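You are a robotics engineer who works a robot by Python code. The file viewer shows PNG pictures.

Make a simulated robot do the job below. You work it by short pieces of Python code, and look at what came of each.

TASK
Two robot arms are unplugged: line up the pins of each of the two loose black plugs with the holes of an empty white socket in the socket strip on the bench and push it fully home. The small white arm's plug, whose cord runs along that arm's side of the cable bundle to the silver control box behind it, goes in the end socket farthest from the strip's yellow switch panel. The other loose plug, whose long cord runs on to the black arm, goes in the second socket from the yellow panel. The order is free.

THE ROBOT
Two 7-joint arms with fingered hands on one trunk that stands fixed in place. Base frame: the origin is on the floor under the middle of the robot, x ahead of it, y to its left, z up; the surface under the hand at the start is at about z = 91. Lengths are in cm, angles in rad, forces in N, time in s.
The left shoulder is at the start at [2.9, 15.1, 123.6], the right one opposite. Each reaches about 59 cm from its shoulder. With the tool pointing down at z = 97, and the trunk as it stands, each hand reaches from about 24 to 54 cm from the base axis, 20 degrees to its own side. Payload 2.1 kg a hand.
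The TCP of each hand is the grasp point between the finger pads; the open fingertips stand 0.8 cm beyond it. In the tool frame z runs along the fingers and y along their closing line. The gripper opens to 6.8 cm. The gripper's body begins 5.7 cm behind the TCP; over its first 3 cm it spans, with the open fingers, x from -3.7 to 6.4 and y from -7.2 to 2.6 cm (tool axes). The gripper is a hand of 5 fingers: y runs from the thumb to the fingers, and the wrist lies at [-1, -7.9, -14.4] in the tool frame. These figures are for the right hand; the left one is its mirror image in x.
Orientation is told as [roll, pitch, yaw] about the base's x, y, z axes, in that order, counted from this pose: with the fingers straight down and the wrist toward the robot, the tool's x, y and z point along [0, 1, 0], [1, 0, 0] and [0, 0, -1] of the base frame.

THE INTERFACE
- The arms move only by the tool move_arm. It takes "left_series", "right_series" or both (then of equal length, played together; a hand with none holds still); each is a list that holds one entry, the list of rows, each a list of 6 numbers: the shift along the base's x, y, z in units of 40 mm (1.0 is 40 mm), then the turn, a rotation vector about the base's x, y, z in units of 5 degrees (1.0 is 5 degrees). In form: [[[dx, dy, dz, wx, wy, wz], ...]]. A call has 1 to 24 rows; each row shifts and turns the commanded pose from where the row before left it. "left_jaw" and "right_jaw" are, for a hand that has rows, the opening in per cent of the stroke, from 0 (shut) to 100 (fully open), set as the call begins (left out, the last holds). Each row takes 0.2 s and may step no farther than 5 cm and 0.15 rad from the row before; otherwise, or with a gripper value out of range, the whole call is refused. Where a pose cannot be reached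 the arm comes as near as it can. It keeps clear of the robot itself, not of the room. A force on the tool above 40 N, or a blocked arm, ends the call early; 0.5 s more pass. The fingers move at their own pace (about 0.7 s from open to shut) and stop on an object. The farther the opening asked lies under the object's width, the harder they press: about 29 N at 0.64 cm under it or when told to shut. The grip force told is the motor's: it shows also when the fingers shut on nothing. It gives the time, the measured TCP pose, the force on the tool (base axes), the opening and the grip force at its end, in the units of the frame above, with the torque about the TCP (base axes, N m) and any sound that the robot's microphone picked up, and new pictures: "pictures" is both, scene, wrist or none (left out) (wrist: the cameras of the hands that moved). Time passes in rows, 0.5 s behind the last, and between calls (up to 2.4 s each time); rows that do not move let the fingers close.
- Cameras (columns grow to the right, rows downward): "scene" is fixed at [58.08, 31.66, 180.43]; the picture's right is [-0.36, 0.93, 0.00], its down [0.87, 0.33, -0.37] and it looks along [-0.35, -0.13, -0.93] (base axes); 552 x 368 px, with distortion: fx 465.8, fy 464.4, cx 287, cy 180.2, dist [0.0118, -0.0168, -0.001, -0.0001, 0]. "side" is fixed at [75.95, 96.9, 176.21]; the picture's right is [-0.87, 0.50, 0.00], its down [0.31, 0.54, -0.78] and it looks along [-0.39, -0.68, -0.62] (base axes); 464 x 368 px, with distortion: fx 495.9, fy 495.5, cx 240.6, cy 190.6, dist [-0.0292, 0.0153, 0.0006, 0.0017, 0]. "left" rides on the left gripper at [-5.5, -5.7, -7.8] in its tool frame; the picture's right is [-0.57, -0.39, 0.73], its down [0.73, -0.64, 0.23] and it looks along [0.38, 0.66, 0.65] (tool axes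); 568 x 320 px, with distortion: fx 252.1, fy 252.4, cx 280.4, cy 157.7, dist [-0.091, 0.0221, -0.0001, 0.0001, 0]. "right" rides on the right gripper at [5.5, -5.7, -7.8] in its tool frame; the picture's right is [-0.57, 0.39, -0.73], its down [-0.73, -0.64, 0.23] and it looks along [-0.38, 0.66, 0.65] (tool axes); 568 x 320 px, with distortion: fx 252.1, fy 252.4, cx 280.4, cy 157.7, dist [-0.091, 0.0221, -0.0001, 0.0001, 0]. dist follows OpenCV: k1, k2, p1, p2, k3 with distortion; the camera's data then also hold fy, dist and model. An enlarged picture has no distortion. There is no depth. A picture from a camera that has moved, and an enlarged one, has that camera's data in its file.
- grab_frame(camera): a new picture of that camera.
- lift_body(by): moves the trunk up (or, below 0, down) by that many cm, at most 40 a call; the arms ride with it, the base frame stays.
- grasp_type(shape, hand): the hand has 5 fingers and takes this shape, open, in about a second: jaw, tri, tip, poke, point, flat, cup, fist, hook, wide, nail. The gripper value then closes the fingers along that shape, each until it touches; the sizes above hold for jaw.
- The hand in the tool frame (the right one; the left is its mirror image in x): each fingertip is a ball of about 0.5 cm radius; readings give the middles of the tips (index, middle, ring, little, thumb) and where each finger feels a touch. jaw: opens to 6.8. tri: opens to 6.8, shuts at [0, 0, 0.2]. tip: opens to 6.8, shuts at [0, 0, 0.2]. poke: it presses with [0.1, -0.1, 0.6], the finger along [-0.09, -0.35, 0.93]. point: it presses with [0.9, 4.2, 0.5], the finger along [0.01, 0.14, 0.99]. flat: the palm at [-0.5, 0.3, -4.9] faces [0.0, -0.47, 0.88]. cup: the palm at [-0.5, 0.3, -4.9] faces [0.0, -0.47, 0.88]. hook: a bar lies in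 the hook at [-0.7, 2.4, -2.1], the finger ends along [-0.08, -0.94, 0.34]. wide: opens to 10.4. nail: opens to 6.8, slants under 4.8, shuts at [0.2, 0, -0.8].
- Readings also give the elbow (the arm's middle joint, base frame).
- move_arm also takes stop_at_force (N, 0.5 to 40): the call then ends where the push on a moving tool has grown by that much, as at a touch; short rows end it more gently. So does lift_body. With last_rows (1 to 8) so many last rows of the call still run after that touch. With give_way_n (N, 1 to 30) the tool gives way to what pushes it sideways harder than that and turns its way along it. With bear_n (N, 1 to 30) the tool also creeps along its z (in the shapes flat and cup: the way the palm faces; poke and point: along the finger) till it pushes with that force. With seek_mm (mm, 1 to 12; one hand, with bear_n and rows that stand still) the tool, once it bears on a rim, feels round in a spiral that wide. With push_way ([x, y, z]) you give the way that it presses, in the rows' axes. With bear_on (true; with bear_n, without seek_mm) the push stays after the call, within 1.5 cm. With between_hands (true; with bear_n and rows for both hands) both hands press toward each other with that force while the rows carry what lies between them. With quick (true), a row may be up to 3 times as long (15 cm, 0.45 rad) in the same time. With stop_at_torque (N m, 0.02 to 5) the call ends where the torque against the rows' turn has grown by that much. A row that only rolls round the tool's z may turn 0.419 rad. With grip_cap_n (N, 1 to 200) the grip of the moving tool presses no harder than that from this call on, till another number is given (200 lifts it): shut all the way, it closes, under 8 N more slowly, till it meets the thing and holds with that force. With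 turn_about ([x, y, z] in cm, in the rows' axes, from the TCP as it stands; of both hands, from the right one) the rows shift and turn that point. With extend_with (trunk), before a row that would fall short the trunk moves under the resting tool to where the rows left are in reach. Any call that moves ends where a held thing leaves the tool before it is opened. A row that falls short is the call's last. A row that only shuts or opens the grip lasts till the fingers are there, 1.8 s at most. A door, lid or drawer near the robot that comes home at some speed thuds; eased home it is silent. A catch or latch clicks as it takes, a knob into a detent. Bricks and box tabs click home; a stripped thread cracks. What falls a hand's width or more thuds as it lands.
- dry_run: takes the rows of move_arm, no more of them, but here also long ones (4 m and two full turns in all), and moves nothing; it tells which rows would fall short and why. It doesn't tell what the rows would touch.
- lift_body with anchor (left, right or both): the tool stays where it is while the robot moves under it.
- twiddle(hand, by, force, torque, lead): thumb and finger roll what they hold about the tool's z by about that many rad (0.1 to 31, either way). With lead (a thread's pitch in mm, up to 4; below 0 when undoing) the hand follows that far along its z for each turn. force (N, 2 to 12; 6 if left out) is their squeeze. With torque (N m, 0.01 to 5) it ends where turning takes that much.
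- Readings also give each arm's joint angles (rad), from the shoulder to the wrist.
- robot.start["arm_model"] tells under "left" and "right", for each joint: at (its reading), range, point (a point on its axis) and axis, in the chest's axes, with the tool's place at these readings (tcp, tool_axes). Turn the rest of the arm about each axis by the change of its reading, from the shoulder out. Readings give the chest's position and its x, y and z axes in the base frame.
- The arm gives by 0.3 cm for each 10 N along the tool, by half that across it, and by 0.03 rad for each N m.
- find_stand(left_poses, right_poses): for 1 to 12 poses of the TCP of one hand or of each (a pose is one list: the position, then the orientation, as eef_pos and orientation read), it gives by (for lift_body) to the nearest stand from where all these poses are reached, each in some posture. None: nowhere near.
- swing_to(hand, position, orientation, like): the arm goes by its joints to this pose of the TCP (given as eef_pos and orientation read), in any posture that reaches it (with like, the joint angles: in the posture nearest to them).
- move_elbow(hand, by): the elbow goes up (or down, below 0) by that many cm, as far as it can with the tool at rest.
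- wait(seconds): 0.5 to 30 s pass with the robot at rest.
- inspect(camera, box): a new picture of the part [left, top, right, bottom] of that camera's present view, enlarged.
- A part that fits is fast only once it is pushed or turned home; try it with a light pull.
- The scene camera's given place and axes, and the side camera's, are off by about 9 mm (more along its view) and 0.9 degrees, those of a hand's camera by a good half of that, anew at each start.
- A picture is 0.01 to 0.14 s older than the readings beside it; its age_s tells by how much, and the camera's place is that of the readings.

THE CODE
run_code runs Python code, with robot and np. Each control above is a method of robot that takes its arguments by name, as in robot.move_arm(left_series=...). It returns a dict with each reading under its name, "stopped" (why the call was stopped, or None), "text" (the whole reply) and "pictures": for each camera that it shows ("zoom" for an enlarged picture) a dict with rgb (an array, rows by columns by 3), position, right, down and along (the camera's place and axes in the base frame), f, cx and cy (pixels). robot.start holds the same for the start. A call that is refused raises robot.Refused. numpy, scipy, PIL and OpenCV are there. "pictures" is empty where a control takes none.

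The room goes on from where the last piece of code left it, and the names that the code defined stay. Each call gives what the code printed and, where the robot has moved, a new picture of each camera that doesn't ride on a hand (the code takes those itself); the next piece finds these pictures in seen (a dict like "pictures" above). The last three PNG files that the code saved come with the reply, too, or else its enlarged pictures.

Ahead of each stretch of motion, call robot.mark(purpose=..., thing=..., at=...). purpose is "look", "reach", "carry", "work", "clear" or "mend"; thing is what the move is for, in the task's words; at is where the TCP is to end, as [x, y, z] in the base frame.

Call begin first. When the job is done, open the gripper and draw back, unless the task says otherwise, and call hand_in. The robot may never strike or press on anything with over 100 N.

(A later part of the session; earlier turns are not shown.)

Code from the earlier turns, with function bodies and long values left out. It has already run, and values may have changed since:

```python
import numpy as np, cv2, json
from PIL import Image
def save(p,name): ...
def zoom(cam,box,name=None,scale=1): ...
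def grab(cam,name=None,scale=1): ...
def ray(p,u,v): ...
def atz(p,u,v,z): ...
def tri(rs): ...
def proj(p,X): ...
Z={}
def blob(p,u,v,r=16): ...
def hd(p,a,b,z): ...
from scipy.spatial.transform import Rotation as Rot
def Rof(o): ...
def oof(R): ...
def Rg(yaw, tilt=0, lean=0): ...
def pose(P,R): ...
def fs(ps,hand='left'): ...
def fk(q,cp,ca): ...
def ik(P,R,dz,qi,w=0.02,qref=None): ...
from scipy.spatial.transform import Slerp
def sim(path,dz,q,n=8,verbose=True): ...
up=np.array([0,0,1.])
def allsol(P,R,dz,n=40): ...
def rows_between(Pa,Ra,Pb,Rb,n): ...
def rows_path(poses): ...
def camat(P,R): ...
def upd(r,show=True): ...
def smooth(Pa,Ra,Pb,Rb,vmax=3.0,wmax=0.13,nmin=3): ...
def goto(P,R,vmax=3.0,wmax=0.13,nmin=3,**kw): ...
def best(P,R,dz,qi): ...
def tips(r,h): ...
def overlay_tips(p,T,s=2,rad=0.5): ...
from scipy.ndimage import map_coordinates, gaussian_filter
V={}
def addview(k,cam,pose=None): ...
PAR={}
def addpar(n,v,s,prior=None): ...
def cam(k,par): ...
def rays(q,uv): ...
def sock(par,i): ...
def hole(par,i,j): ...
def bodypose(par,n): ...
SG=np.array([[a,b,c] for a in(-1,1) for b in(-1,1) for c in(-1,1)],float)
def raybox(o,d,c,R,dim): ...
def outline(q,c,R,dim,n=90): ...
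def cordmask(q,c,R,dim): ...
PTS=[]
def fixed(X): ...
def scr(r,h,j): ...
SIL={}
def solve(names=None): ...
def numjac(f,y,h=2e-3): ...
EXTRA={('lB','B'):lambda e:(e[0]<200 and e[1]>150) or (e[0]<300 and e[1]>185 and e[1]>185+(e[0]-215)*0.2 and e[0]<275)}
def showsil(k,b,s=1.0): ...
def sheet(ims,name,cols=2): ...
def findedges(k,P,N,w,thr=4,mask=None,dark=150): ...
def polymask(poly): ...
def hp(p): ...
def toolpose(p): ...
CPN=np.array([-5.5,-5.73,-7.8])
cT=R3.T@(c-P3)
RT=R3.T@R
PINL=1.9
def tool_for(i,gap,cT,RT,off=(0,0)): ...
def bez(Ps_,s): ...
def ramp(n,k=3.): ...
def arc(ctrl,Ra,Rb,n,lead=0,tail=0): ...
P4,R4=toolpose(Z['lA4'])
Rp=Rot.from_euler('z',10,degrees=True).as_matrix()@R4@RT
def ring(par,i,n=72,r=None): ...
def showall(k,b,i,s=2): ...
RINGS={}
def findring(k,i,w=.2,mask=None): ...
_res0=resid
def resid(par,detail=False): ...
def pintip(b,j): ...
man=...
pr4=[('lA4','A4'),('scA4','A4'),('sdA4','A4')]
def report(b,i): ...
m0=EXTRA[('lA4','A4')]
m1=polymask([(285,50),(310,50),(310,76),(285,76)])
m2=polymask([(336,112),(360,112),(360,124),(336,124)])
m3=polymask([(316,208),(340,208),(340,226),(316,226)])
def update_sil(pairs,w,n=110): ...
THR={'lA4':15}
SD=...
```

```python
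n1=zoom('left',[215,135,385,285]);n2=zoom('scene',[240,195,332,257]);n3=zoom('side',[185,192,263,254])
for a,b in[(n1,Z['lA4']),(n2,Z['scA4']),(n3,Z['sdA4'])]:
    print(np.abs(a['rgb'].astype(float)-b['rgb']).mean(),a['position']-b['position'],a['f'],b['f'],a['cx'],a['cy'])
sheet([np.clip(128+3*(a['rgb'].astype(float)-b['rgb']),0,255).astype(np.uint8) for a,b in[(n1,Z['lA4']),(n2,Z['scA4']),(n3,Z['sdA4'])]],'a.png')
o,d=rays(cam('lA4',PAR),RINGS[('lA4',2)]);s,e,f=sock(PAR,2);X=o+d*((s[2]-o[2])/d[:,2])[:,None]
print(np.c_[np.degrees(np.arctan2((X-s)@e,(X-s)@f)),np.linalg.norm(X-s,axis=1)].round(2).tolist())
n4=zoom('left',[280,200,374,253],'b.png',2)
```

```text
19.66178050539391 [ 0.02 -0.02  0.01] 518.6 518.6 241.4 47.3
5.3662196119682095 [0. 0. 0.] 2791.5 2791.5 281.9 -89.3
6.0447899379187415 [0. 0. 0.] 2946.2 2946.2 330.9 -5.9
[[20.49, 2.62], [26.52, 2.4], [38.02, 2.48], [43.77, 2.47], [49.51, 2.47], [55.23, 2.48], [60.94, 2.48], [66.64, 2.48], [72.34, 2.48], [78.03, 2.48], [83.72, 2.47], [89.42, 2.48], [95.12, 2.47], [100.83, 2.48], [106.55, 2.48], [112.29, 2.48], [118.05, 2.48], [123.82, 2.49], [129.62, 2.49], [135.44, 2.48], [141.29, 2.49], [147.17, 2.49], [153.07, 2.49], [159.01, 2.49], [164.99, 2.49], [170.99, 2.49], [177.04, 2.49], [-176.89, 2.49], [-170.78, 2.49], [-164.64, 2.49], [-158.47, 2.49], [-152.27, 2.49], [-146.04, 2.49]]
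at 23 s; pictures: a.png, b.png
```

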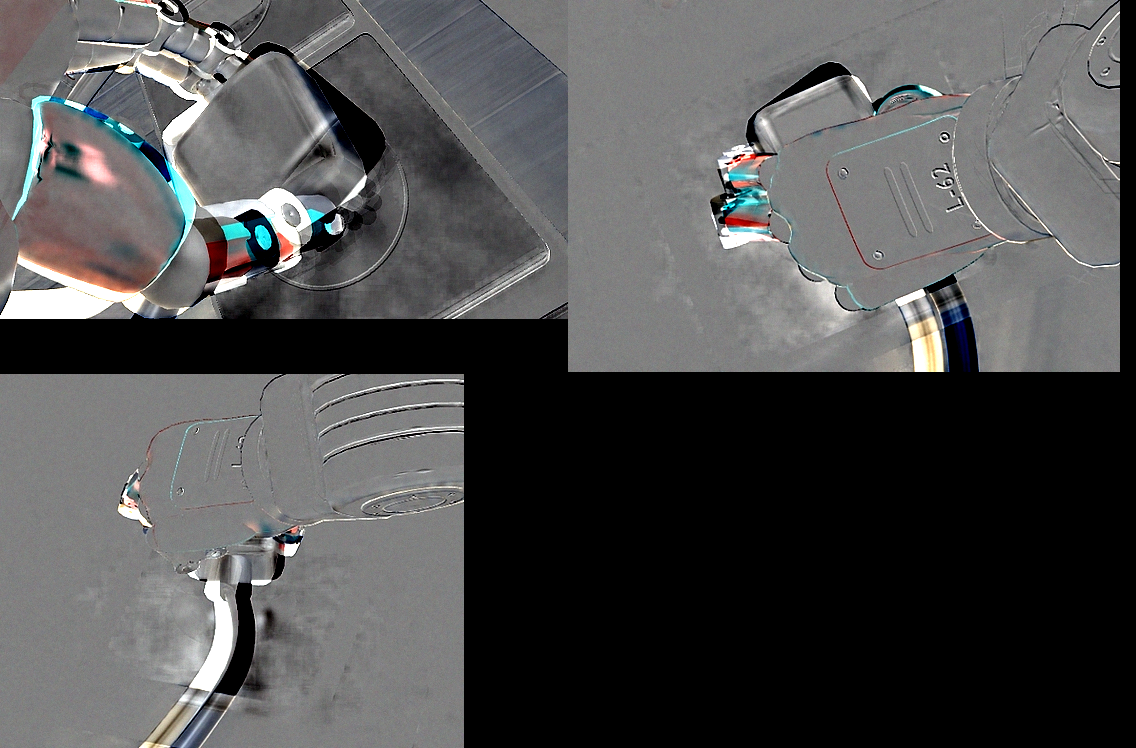

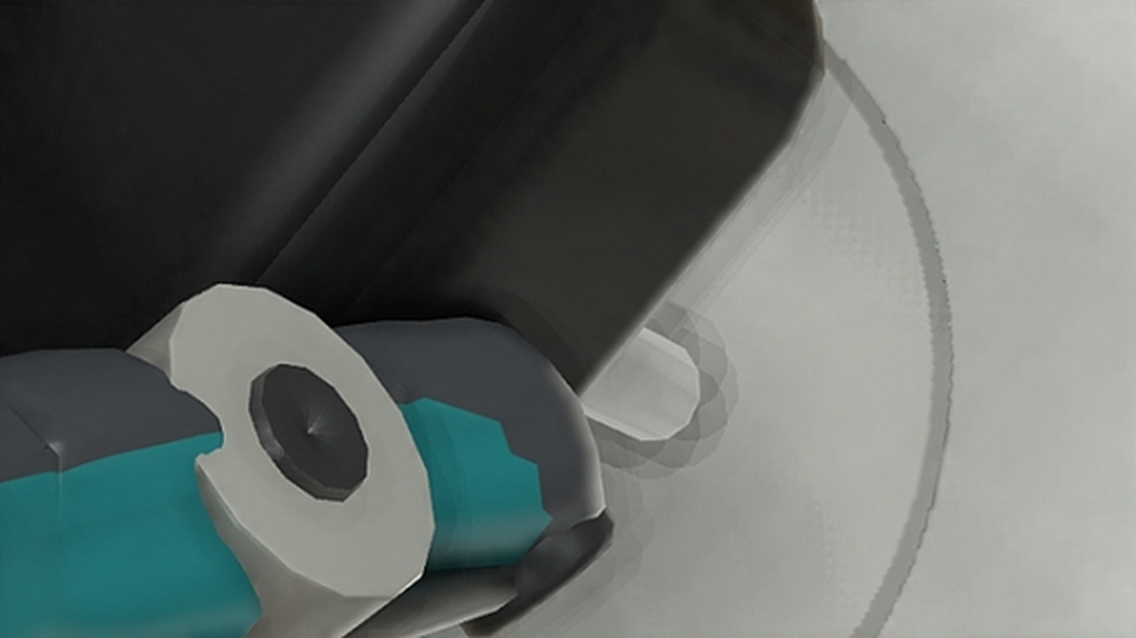

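```python
ims=[]
for i in range(4):
    r=robot.wait(seconds=0.5);upd(r,False)
    print(r['t'],r['left_gripper_width'],r['left_grip_force'],np.array(r['left_fingertips'])[[0,1,4]].tolist(),r['left_touch'] if 'left_touch' in r else None,r['left_ft_torque'],r['left_wrist_force'])
    ims.append(zoom('left',[215,135,385,285])['rgb'])
sheet(ims,'a.png')
```

```text
26.1 1.95 29.3 [[-0.61, 1.64, 0.14], [0.37, 1.66, 0.3], [0.59, -2.18, 0.06]] [[-0.66, 1.42, 0.22], [0.36, 1.56, 0.22], None, None, [0.66, -2.07, 0.09]] [0.01, 0.02, 0.21] [-1.3, 1.8, -0.5]
26.8 2.0 28.4 [[-0.61, 1.64, 0.14], [0.65, 1.59, 0.32], [0.05, -2.32, 0.06]] [[-0.54, 1.58, 0.17], [0.62, 1.4, 0.29], None, None, [0.1, -2.25, 0.03]] [0.05, 0.01, 0.23] [-0.7, 0.3, -1.3]
27.6 2.07 28.7 [[-0.55, 1.7, 0.2], [0.78, 1.6, 0.19], [-0.04, -2.24, 0.17]] [[-0.51, 1.57, 0.2], [0.82, 1.35, 0.19], None, None, [-0.07, -2.21, 0.1]] [0.02, 0.01, 0.14] [-0.4, -0.3, -0.6]
28.3 2.07 28.7 [[-0.55, 1.7, 0.2], [0.78, 1.6, 0.19], [-0.12, -2.25, 0.09]] [[-0.52, 1.55, 0.3], [0.71, 1.45, 0.24], None, None, [0.01, -2.14, 0.15]] [0.02, 0.02, 0.15] [-0.2, 0.6, -1.0]
at 29 s; pictures: scene, side, a.png
```

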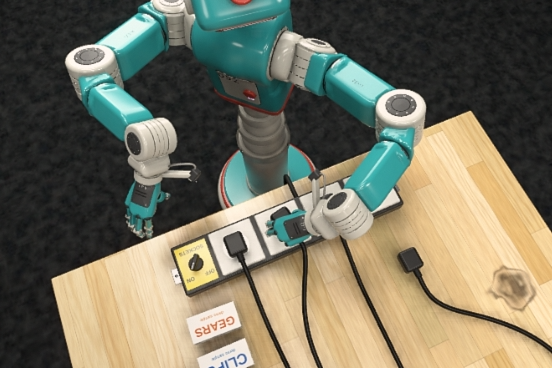

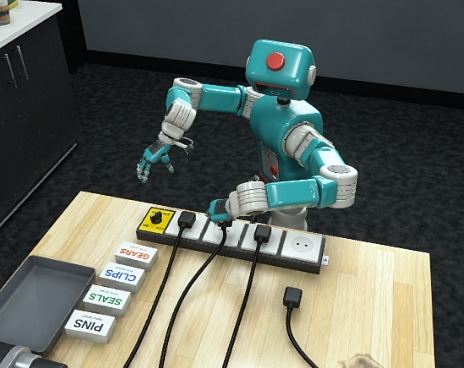

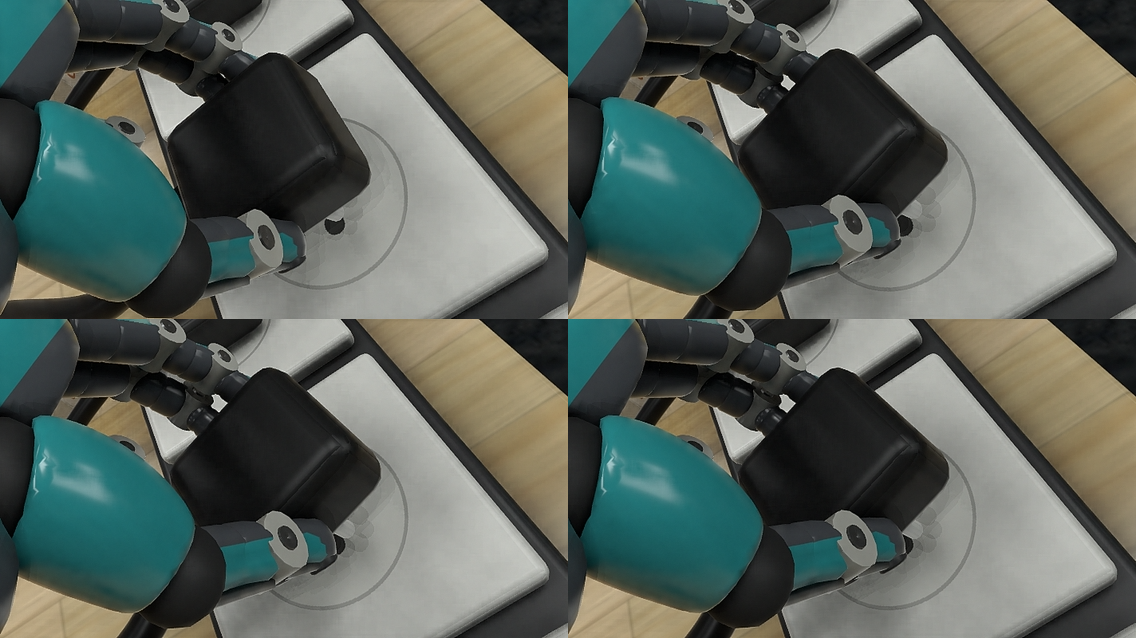

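```python
ims=[]
for i in range(4):
    r=robot.wait(seconds=0.5);upd(r,False)
    print(r['t'],r['left_gripper_width'],r['left_grip_force'],np.array(r['left_fingertips'])[[0,1,4]].tolist(),r['left_ft_torque'],r['left_wrist_force'])
    ims.append(zoom('left',[215,135,385,285])['rgb'])
sheet(ims,'a.png')
```

```text
31.5 2.08 28.9 [[-0.55, 1.7, 0.2], [0.78, 1.6, 0.19], [0.15, -2.22, 0.13]] [0.04, 0.01, 0.15] [-0.9, 0.0, -0.5]
32.3 2.08 28.5 [[-0.55, 1.7, 0.2], [0.78, 1.6, 0.19], [0.15, -2.22, 0.13]] [0.03, 0.04, 0.12] [0.1, 0.5, 0.0]
33.0 2.08 28.5 [[-0.55, 1.7, 0.2], [0.78, 1.6, 0.19], [0.15, -2.22, 0.13]] [0.04, -0.01, 0.18] [-0.6, 1.4, -1.4]
33.8 2.04 28.9 [[-0.62, 1.71, 0.15], [0.14, 1.56, 0.2], [0.26, -2.34, 0.11]] [0.02, 0.04, 0.19] [-0.7, 0.4, -1.3]
at 34 s; pictures: scene, side, a.png
```

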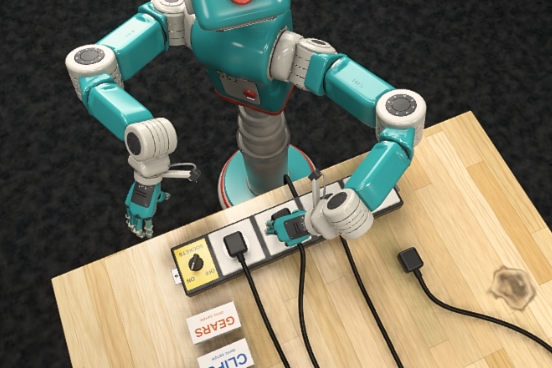

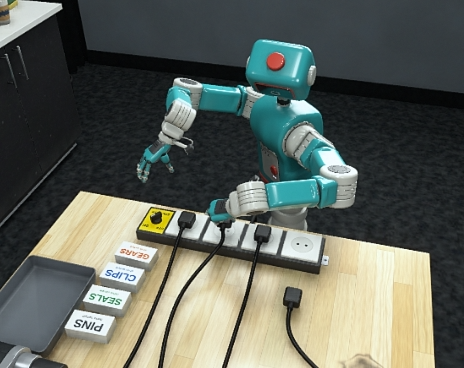

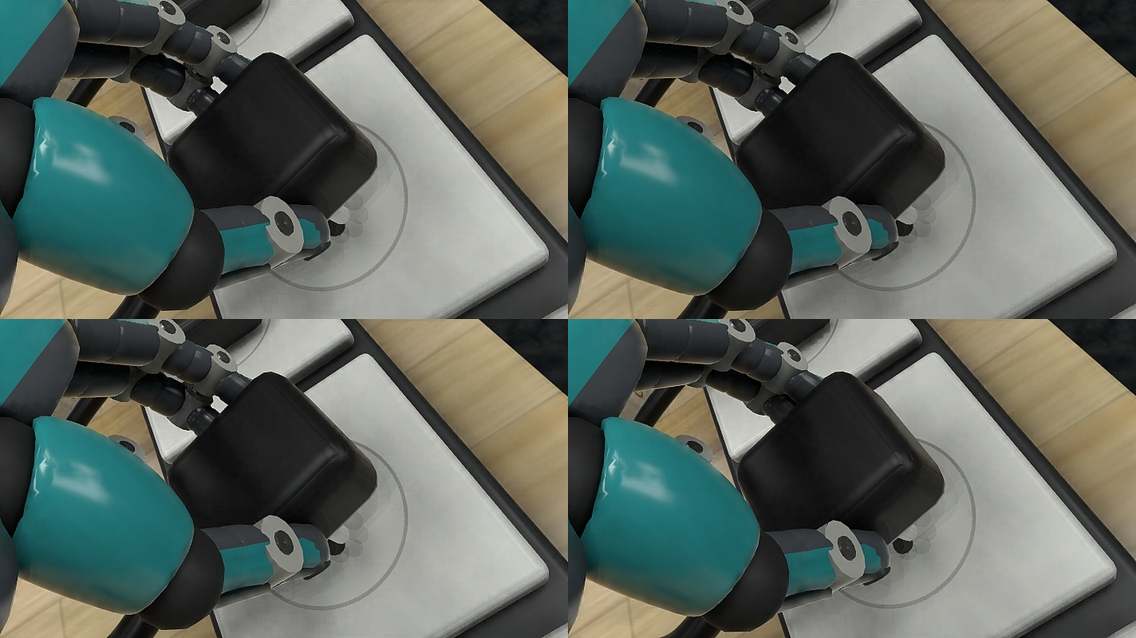

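```python
import time
def snap(tag,boxes,tries=6):
    for t in range(tries):
        a=zoom('left',boxes[0]);b=zoom('scene',boxes[1]);c=zoom('side',boxes[2]);d=zoom('left',boxes[0])
        df=np.abs(gaussian_filter(a['rgb'].astype(float).mean(2),1.5)-gaussian_filter(d['rgb'].astype(float).mean(2),1.5))
        n=(df>25).sum();print('changed px',n)
        if n<300:break
    Z['l'+tag],Z['sc'+tag],Z['sd'+tag]=d,b,c
    addpar('p'+tag,np.zeros(6),[.08,.08,.08,.003,.003,.003]);addview('l'+tag,'left','p'+tag);addview('sc'+tag,'scene');addview('sd'+tag,'side');THR['l'+tag]=15
BX2=[[215,135,385,285],[240,195,332,257],[185,192,263,254]]
snap('A5',BX2)
# drop the blurred set
for k in pr4:SIL.pop(k,None)
PTS[:]=[p for p in PTS if not(p[0]=='lA4' and tuple(p[2])==(327,215.5))]
RINGS[('lA4',2)]=RINGS[('lA4',2)][2:]
addpar('A5',PAR['A4'].copy(),[5,5,5,.5,.5,1]);PAR['A5'][3:]=[0,.05,np.radians(57)]
Image.fromarray(showall('lA5','A5',2)).save('a.png');sheet([showall('scA5','A5',2,1.5),showall('sdA5','A5',2,1.5)],'b.png')
```

```text
changed px 3776
changed px 2120
changed px 866
changed px 0
at 38 s; pictures: a.png, b.png
```

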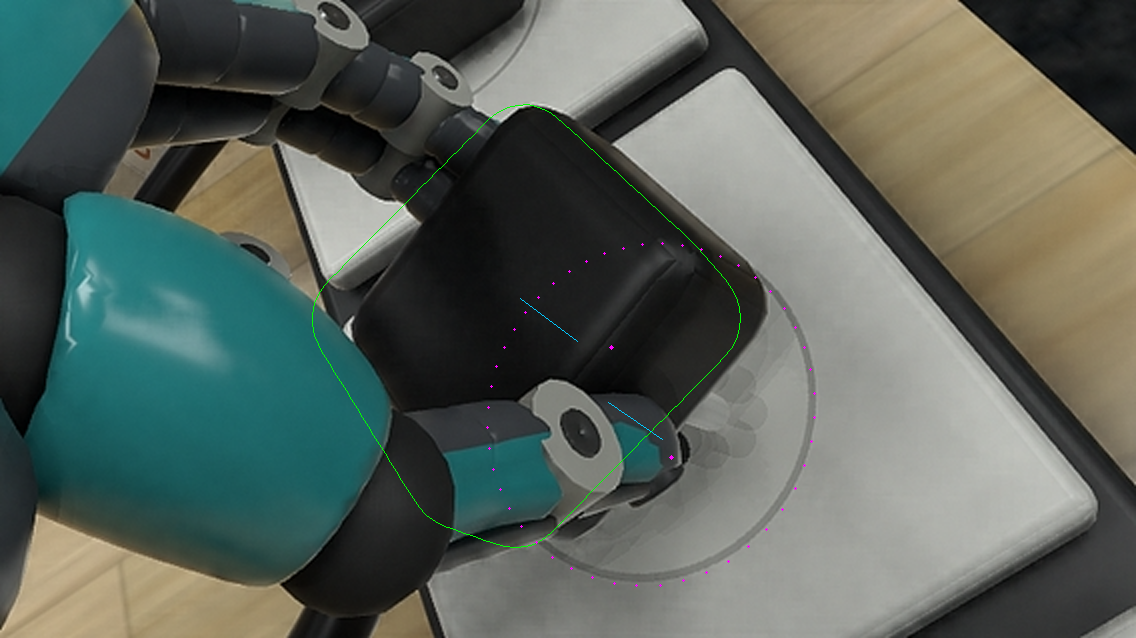

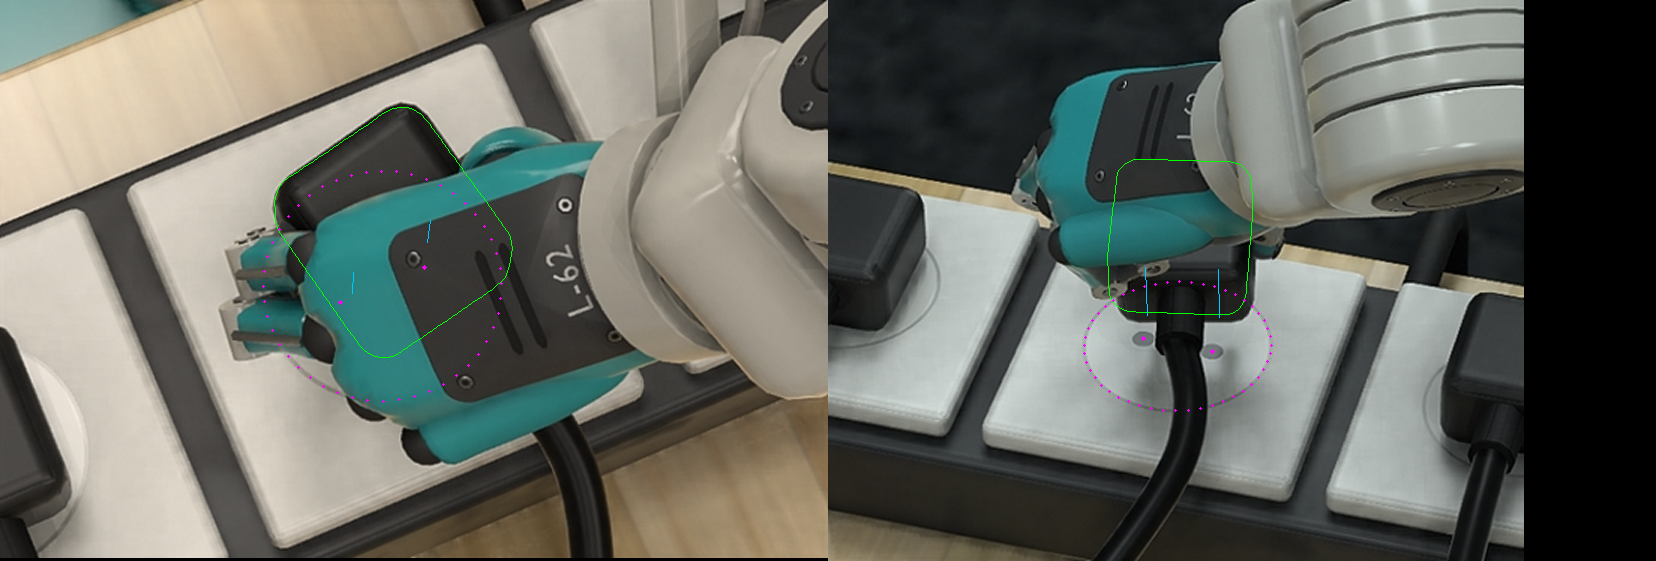

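```python
findring('lA5',2,.3);RINGS[('lA5',2)]=np.array([e for e in RINGS[('lA5',2)] if e[0]>385 or e[1]>270])
man={'lA5':[(530,106),(556,115),(630,165),(700,225),(757,273),(768,300),(762,320),(720,375),(690,412),(352,325),(360,305),(400,250),(505,120),(370,372)],
     'scA5':[(277,205),(283,185),(340,143),(392,105),(412,105),(430,124),(455,160)],
     'sdA5':[(1253-828,280),(1252-828,305),(1238-828,320),(1210-828,321),(1140-828,321),(1122-828,314)]}
SIL[('lA5','A5')]=np.array(man['lA5'])/2-.25;SIL[('scA5','A5')]=np.array(man['scA5'])/1.5-.17;SIL[('sdA5','A5')]=np.array(man['sdA5'])/1.5-.17
def solve_sub(names,views):
    global PTS,SIL,RINGS
    keep=(PTS,SIL,RINGS);PTS=[p for p in PTS if p[0] in views];SIL={k:v for k,v in SIL.items() if k[0] in views};RINGS={k:v for k,v in RINGS.items() if k[0] in views}
    try: SD=solve(names);det=resid(PAR,True)
    finally: PTS,SIL,RINGS=keep
    return SD,det
vw=['lA5','scA5','sdA5'];pr5=[(k,'A5') for k in vw]
solve_sub(['A5','pA5'],vw);report('A5',2)
EXTRA[('lA5','A5')]=lambda e:polymask([(0,0),(250,0),(250,62),(210,115),(190,112),(150,100),(150,160),(185,180),(200,200),(320,195),(345,215),(345,320),(0,320)])(e) or polymask([(290,50),(312,50),(312,80),(290,80)])(e) or polymask([(160,140),(190,130),(190,160),(160,160)])(e)
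EXTRA[('scA5','A5')]=polymask([(0,145),(200,145),(303,108),(552,100),(552,372),(0,372)])
EXTRA[('sdA5','A5')]=polymask([(0,0),(464,0),(464,180),(200,180),(190,200),(0,200)])
update_sil(pr5,.1);SD,det=solve_sub(['A5','pA5'],vw);report('A5',2);print(SD['A5'],det,PAR['pA5'])
Image.fromarray(showall('lA5','A5',2)).save('a.png');sheet([showall('scA5','A5',2,1.5),showall('sdA5','A5',2,1.5)],'b.png')
```

```text
plug angles vs socket (roll,pitch,yaw deg) [ 2.986 11.526 13.534] centre [-0.034  0.284  3.701]
  pin tip 0 [-0.457  0.322  0.635]
  pin tip 1 [-0.882  0.271  0.732]
  bottom corners above face [2.846 3.027 2.058 2.239]
plug angles vs socket (roll,pitch,yaw deg) [ 1.921 12.19  12.902] centre [-0.068  0.287  3.685]
  pin tip 0 [-0.52   0.266  0.642]
  pin tip 1 [-0.93   0.22   0.704]
  bottom corners above face [2.887 3.003 2.054 2.171]
[0.011 0.013 0.025 0.023 0.02  0.01 ] {('lA5', 'A5'): (44, np.float64(-0.001), np.float64(0.019)), ('scA5', 'A5'): (41, np.float64(0.005), np.float64(0.006)), ('sdA5', 'A5'): (27, np.float64(0.006), np.float64(0.01)), ('lA5', 2): (21, np.float64(0.002), np.float64(0.004))} [ 0.034  0.085 -0.008 -0.001  0.     0.   ]
at 38 s; pictures: a.png, b.png
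```

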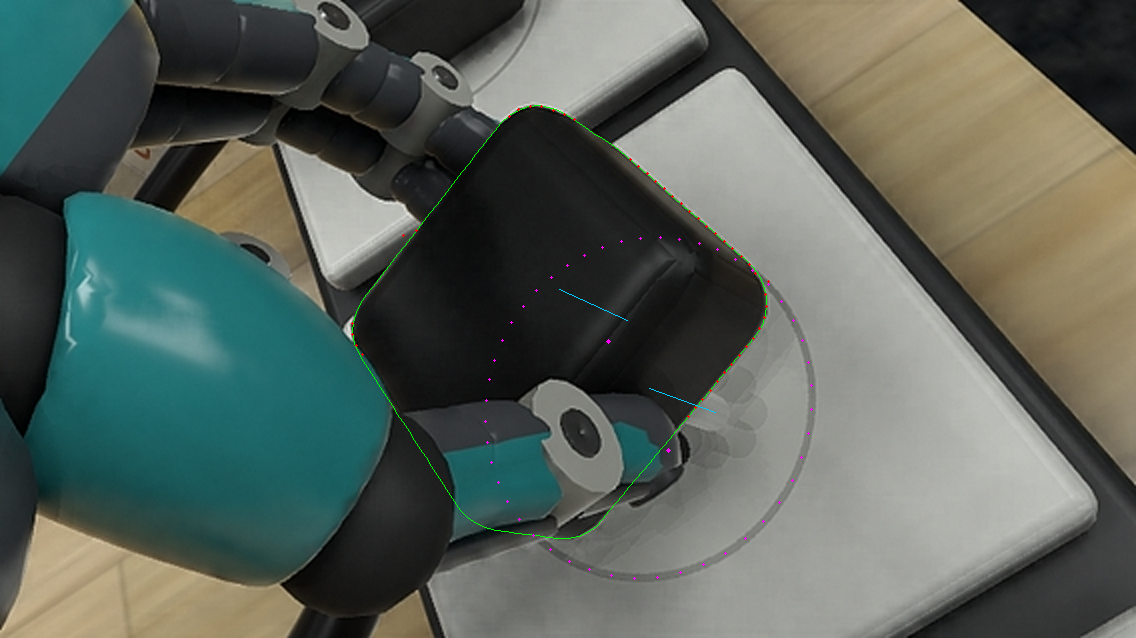

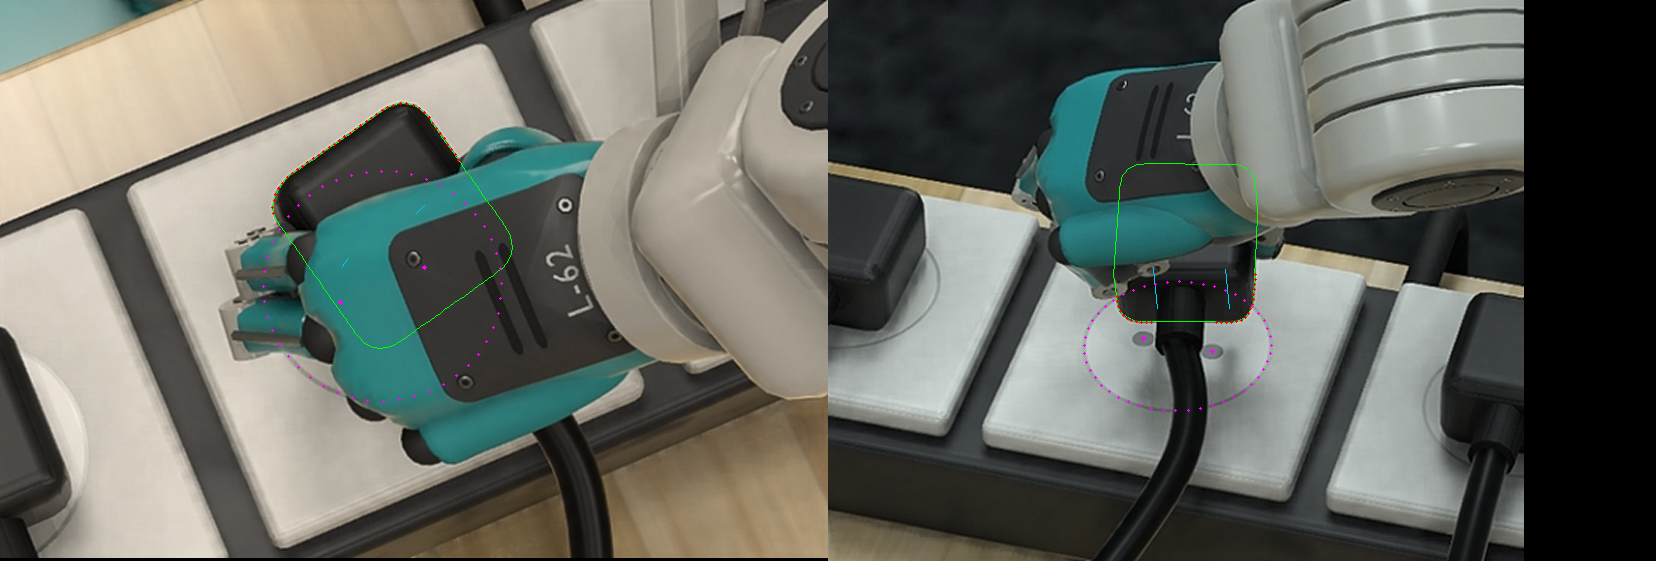

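```python
def inhand(tag):
    q=cam('l'+tag,PAR);v=V['l'+tag];p=v['p']
    Pt,Rt=toolpose(p);c=PAR[v['pose']];M=np.stack([p['right'],p['down'],p['along']],1)
    # tool pose with this view's small correction
    dR=M@Rot.from_rotvec(c[3:]).as_matrix()@np.linalg.inv(M);U,_,Wt=np.linalg.svd(dR);dR=U@Wt
    o=p['position']+M@c[:3];Rt2=dR@Rt;Pt2=o-Rt2@CPN
    cb,Rb=bodypose(PAR,tag);return Pt2,Rt2,Rt2.T@(cb-Pt2),Rt2.T@Rb
def correct_rows(tag,i,gap,n=5):
    Pt,Rt,cT,RT=inhand(tag);Pg,Rgo=tool_for(i,gap,cT,RT)
    print('tool',Pt,'->',Pg,oof(Rgo),'plug in tool',cT)
    u=ramp(n,2.);sl=Slerp([0,1],Rot.from_matrix([Rt,Rgo]))
    return rows_path([(Pt+(Pg-Pt)*a,sl(min(a,1)).as_matrix()) for a in u])
rows=correct_rows('A5',2,.45,6)
dr=robot.dry_run(left_series=[rows]);print(dr['text'])
if dr['text'].startswith('every row'):
    r=upd(robot.move_arm(left_series=[rows],grip_cap_n=16))
    snap('A6',BX2)
    Pt,Rt=toolpose(Z['lA6']);_,_,cT,RT=inhand('A5')
    addpar('A6',np.r_[Pt+Rt@cT,Rot.from_matrix(Rt@RT).as_euler('xyz')],[5,5,5,.5,.5,1])
    Image.fromarray(showall('lA6','A6',2)).save('a.png');sheet([showall('scA6','A6',2,1.5),showall('sdA6','A6',2,1.5)],'b.png')
```

```text
tool [35.465 21.025 99.111] -> [35.56  20.73  98.958] [-0.207 -0.004 -0.983] plug in tool [ 0.164 -0.413  0.529]
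every row is in reach
left fingertips at the last pose, as now bent (base frame): [[35.8, 18.9, 99.1], [36.7, 19.7, 98.8], [37.4, 22.3, 103.0], [38.2, 22.8, 103.2], [34.0, 22.5, 99.0]]
t: 42.6
left_eef_pos: [35.62, 20.81, 99.05]
left_orientation: [-0.205, 0.001, -0.985]
left_wrist_force: [-0.4, -1.2, -0.4]
left_ft_torque: [0.05, 0.02, 0.16]
left_gripper_width: 2.34
left_grip_force: 15.7
left_shape: tri
left_fingertips: [[-0.61, 1.94, 0.25], [0.68, 1.63, 0.16], [1.59, -0.34, -4.27], [2.36, -0.3, -4.72], [0.1, -2.37, 0.2]]
left_touch: [[-0.64, 1.71, 0.21], [0.61, 1.5, 0.22], -, -, [0.14, -2.14, 0.21]]
left_joint angles: [-0.723, 2.032, 1.011, 1.52, 2.402, -1.278, -0.625]
left_elbow: [14.21, 33.65, 109.76]
left joints allow a turn about the tool's z of: [1.047, -2.618]
trunk travel left (down, up): [-27.5, 62.9]
chest position: [3.29, 0.22, 103.62]
chest axes: [[0.992, -0.0002, -0.1264], [0.0, 1.0, -0.0018], [0.1264, 0.0018, 0.992]]
changed px 3677
changed px 3287
changed px 492
changed px 246
at 45 s; pictures: scene, side, a.png, b.png
```

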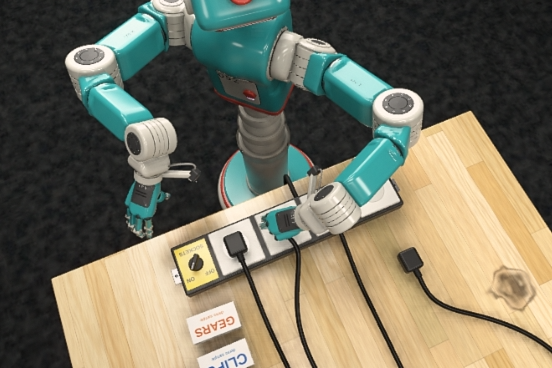

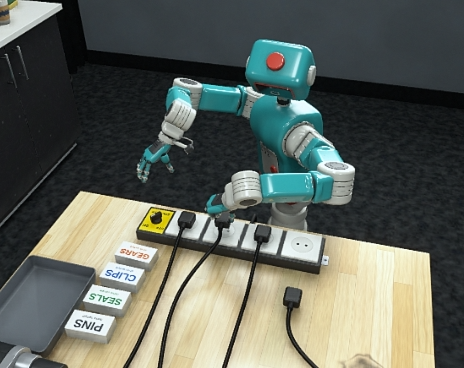

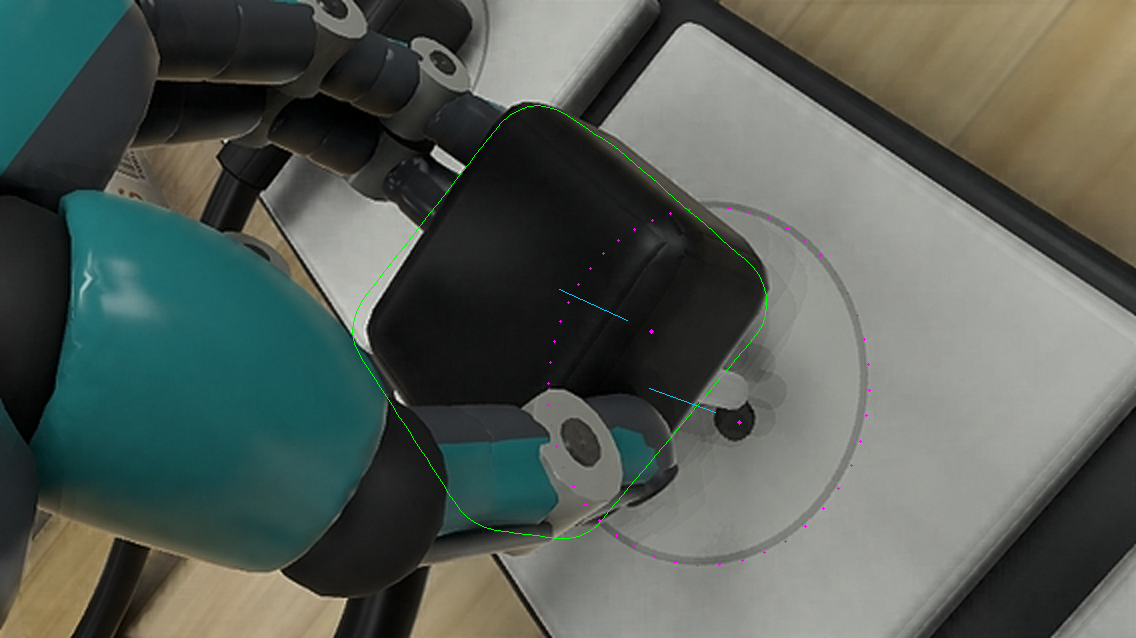

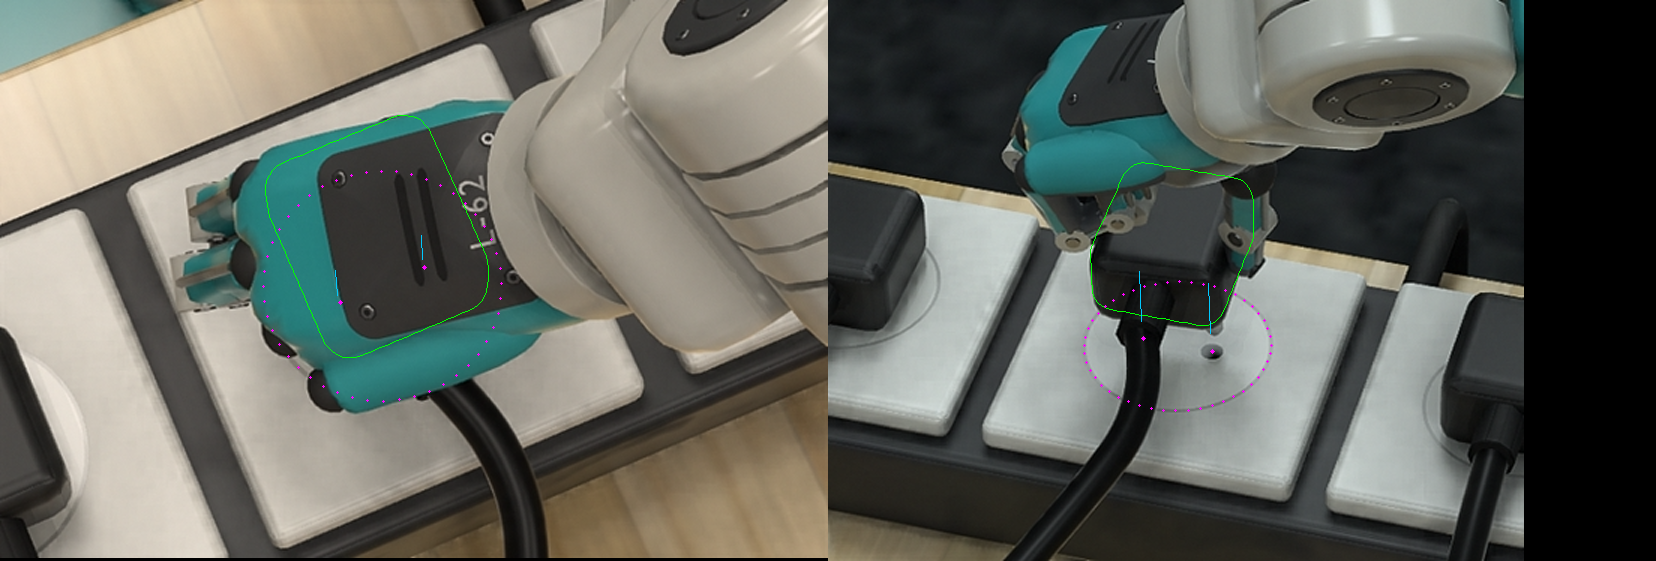

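```python
def auto_edges(k,b,w,n=130,inmax=75,outmin=105):
    q=cam(k,PAR);c,R=bodypose(PAR,b);P,N=outline(q,c,R,PAR['dim'],n);m=cordmask(q,c,R,PAR['dim'])
    rgb=V[k]['p']['rgb'].astype(float);g=V[k]['g'];wp=max(2.5,w*q['f']/((c-q['position'])@q['along']));t=np.arange(-wp-5,wp+5.01,.25);out=[]
    for p,nn in zip(P,N):
        xy=p+np.outer(t,nn)
        if xy.min()<1 or xy[:,0].max()>g.shape[1]-2 or xy[:,1].max()>g.shape[0]-2:continue
        f=map_coordinates(g,[xy[:,1],xy[:,0]],order=1);dg=(f[8:]-f[:-8])/2;tt=t[4:-4];i=np.argmax(dg[12:-12])+12
        if dg[i]<15:continue
        e=p+nn*tt[i];a=np.round(e-3.5*nn).astype(int);o=np.round(e+3.5*nn).astype(int);a2=np.round(e-9*nn).astype(int)
        try:ca,co,ca2=rgb[a[1],a[0]],rgb[o[1],o[0]],rgb[a2[1],a2[0]]
        except IndexError:continue
        if ca.max()>inmax or ca2.max()>inmax or ca[2]-ca[0]>9 or co.mean()<outmin or co[1]-co[0]>25:continue
        ww=np.clip(dg[i-6:i+7]-dg[i]*.5,0,None);e=p+nn*(ww@tt[i-6:i+7])/ww.sum()
        if m(e) or EXTRA.get((k,b),lambda e:False)(e):continue
        out.append(e)
    SIL[(k,b)]=np.array(out).reshape(-1,2)
def cleanring(k,i):
    uv=RINGS[(k,i)]
    if len(uv)==0:return
    o,d=rays(cam(k,PAR),uv);s,_,_=sock(PAR,i);X=o+d*((s[2]-o[2])/d[:,2])[:,None];e=np.linalg.norm(X-s,axis=1)-PAR['strip'][6];RINGS[(k,i)]=uv[np.abs(e)<.04]
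def trim(k,b,lim):
    uv=SIL[(k,b)]
    if len(uv)==0:return
    o,d=rays(cam(k,PAR),uv);c,R=bodypose(PAR,b);SIL[(k,b)]=uv[np.abs(raybox(o,d,c,R,PAR['dim']))<lim]
def autofit(tag,i,cams=('l','sd'),ws=(.35,.2,.1)):
    vw=[c+tag for c in cams];findring('l'+tag,i,.3)
    for w in ws:
        for k in vw:auto_edges(k,tag,w)
        SD,det=solve_sub([tag,'p'+tag],vw)
    for k in vw:trim(k,tag,.06)
    cleanring('l'+tag,i);SD,det=solve_sub([tag,'p'+tag],vw);report(tag,i);print(SD[tag],{k:v for k,v in det.items()})
t0=time.time()
PTS.append(('lA6',pintip('A6',1),(365,195),.06));PTS.append(('sdA6',pintip('A6',1),((1216-828)/1.5,327/1.5),.06));PTS.append(('lA6',lambda par:hole(par,2,1),(367,210),.03))
autofit('A6',2);print(time.time()-t0)
Image.fromarray(showall('lA6','A6',2)).save('a.png');Image.fromarray(showall('sdA6','A6',2,2)).save('b.png')
```

```text
plug angles vs socket (roll,pitch,yaw deg) [2.684 4.656 2.233] centre [-0.086 -0.134  3.394]
  pin tip 0 [-0.308  0.002  0.28 ]
  pin tip 1 [-0.375 -0.001  0.368]
  bottom corners above face [2.293 2.459 1.973 2.138]
[0.014 0.02  0.027 0.014 0.016 0.013] {'lA6': [array([0.032, 0.006]), array([-0.008, -0.033])], 'sdA6': [array([-0.041, -0.008])], ('lA6', 'A6'): (39, np.float64(0.002), np.float64(0.007)), ('sdA6', 'A6'): (41, np.float64(0.002), np.float64(0.005)), ('lA6', 2): (33, np.float64(-0.001), np.float64(0.004))}
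1.3691823482513428
at 45 s; pictures: a.png, b.png
```

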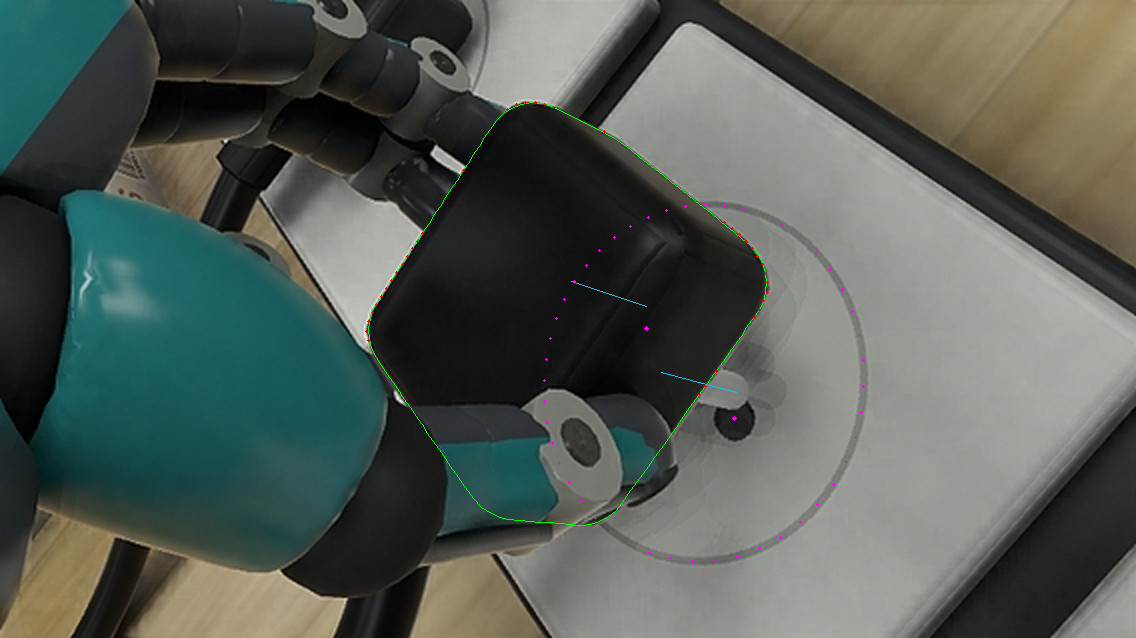

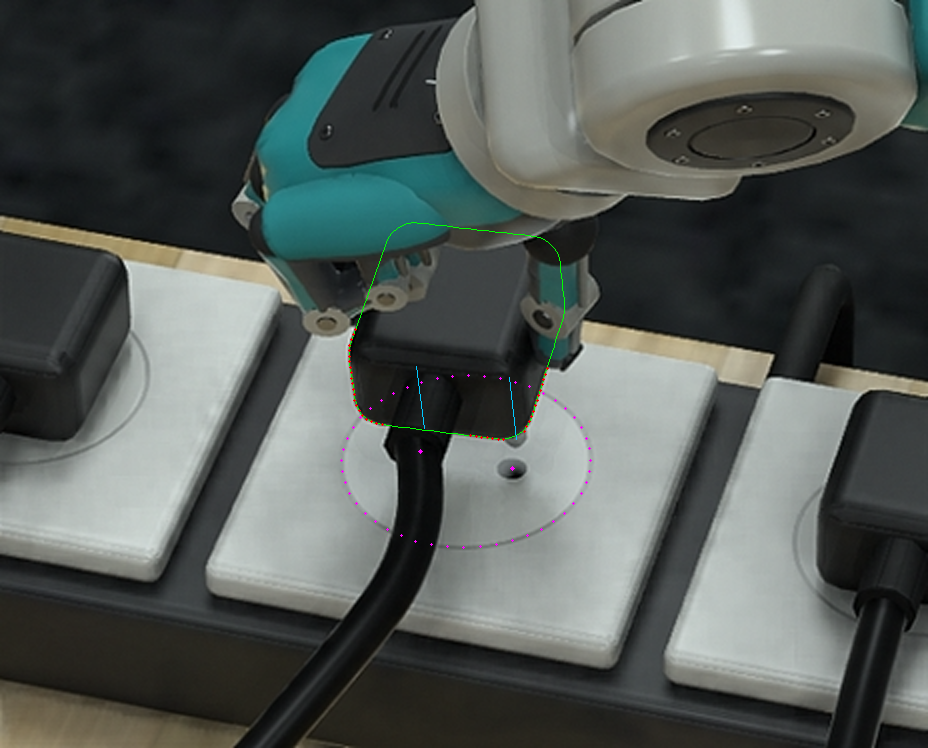

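```python
def newfit(tag,prev,i,boxes,cams=('l','sd')):
    snap(tag,boxes)
    Pt,Rt=toolpose(Z['l'+tag]);_,_,cT,RT=inhand(prev)
    addpar(tag,np.r_[Pt+Rt@cT,Rot.from_matrix(Rt@RT).as_euler('xyz')],[5,5,5,.5,.5,1])
    autofit(tag,i,cams)
def show2(tag,i):
    Image.fromarray(showall('l'+tag,tag,i)).save('a.png');sheet([showall('sc'+tag,tag,i,1.5),showall('sd'+tag,tag,i,1.5)],'b.png')
newfit('A7','A6',2,BX2)
dd=np.abs(PAR['A7']-PAR['A6']);print(dd)
if dd[:3].max()<.2 and dd[3:].max()<.07:
    rows=correct_rows('A7',2,.2,3)+[[0,0,0,0,0,0]]+[[0,0,-.2/4,0,0,0]]*4
    robot.mark(purpose='work',thing="push the black arm's plug into the second socket",at=[35.6,20.7,96.7])
    r=upd(robot.move_arm(left_series=[rows],stop_at_force=5))
    newfit('A8','A7',2,BX2);show2('A8',2)
else: show2('A7',2)
```

```text
changed px 0
plug angles vs socket (roll,pitch,yaw deg) [2.051 5.446 2.509] centre [-0.078 -0.128  3.294]
  pin tip 0 [-0.337 -0.03   0.192]
  pin tip 1 [-0.413 -0.032  0.26 ]
  bottom corners above face [2.24  2.367 1.866 1.992]
[0.014 0.02  0.032 0.023 0.029 0.015] {('lA7', 'A7'): (42, np.float64(0.002), np.float64(0.008)), ('sdA7', 'A7'): (43, np.float64(0.002), np.float64(0.01)), ('lA7', 2): (33, np.float64(-0.001), np.float64(0.005))}
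[0.002 0.009 0.1   0.011 0.014 0.005]
tool [35.554 20.719 99.011] -> [35.431 20.824 98.999] [-0.105 -0.009 -1.025] plug in tool [ 0.184 -0.272  0.827]
t: 49.6
left_eef_pos: [35.4, 21.01, 98.28]
left_orientation: [-0.109, -0.019, -1.027]
left_wrist_force: [0.4, 0.4, 1.3]
left_ft_torque: [0.0, 0.0, 0.14]
left_gripper_width: 2.56
left_grip_force: 16.1
left_shape: tri
left_fingertips: [[-0.45, 2.02, 0.27], [0.73, 1.68, 0.24], [1.59, -0.34, -4.27], [2.36, -0.3, -4.72], [-0.04, -2.29, 0.23]]
left_touch: [[-0.61, 1.75, 0.35], [0.62, 1.43, 0.35], -, -, [-0.02, -2.03, 0.16]]
left_joint angles: [-0.705, 1.981, 1.005, 1.611, 2.334, -1.216, -0.667]
left_elbow: [13.68, 34.37, 109.65]
left joints allow a turn about the tool's z of: [1.222, -2.793]
trunk travel left (down, up): [-27.5, 62.9]
chest position: [3.26, 0.09, 103.42]
chest axes: [[0.992, -0.0002, -0.1262], [0.0, 1.0, -0.0016], [0.1262, 0.0015, 0.992]]
changed px 0
plug angles vs socket (roll,pitch,yaw deg) [0.661 0.283 0.18 ] centre [ 0.    -0.023  2.571]
  pin tip 0 [-0.012  0.012 -0.524]
  pin tip 1 [-0.018  0.012 -0.502]
  bottom corners above face [1.376 1.417 1.357 1.398]
[0.016 0.023 0.033 0.035 0.036 0.021] {('lA8', 'A8'): (36, np.float64(0.002), np.float64(0.008)), ('sdA8', 'A8'): (34, np.float64(0.004), np.float64(0.006)), ('lA8', 2): (32, np.float64(0.001), np.float64(0.003))}
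at 50 s; pictures: scene, side, a.png, b.png
```

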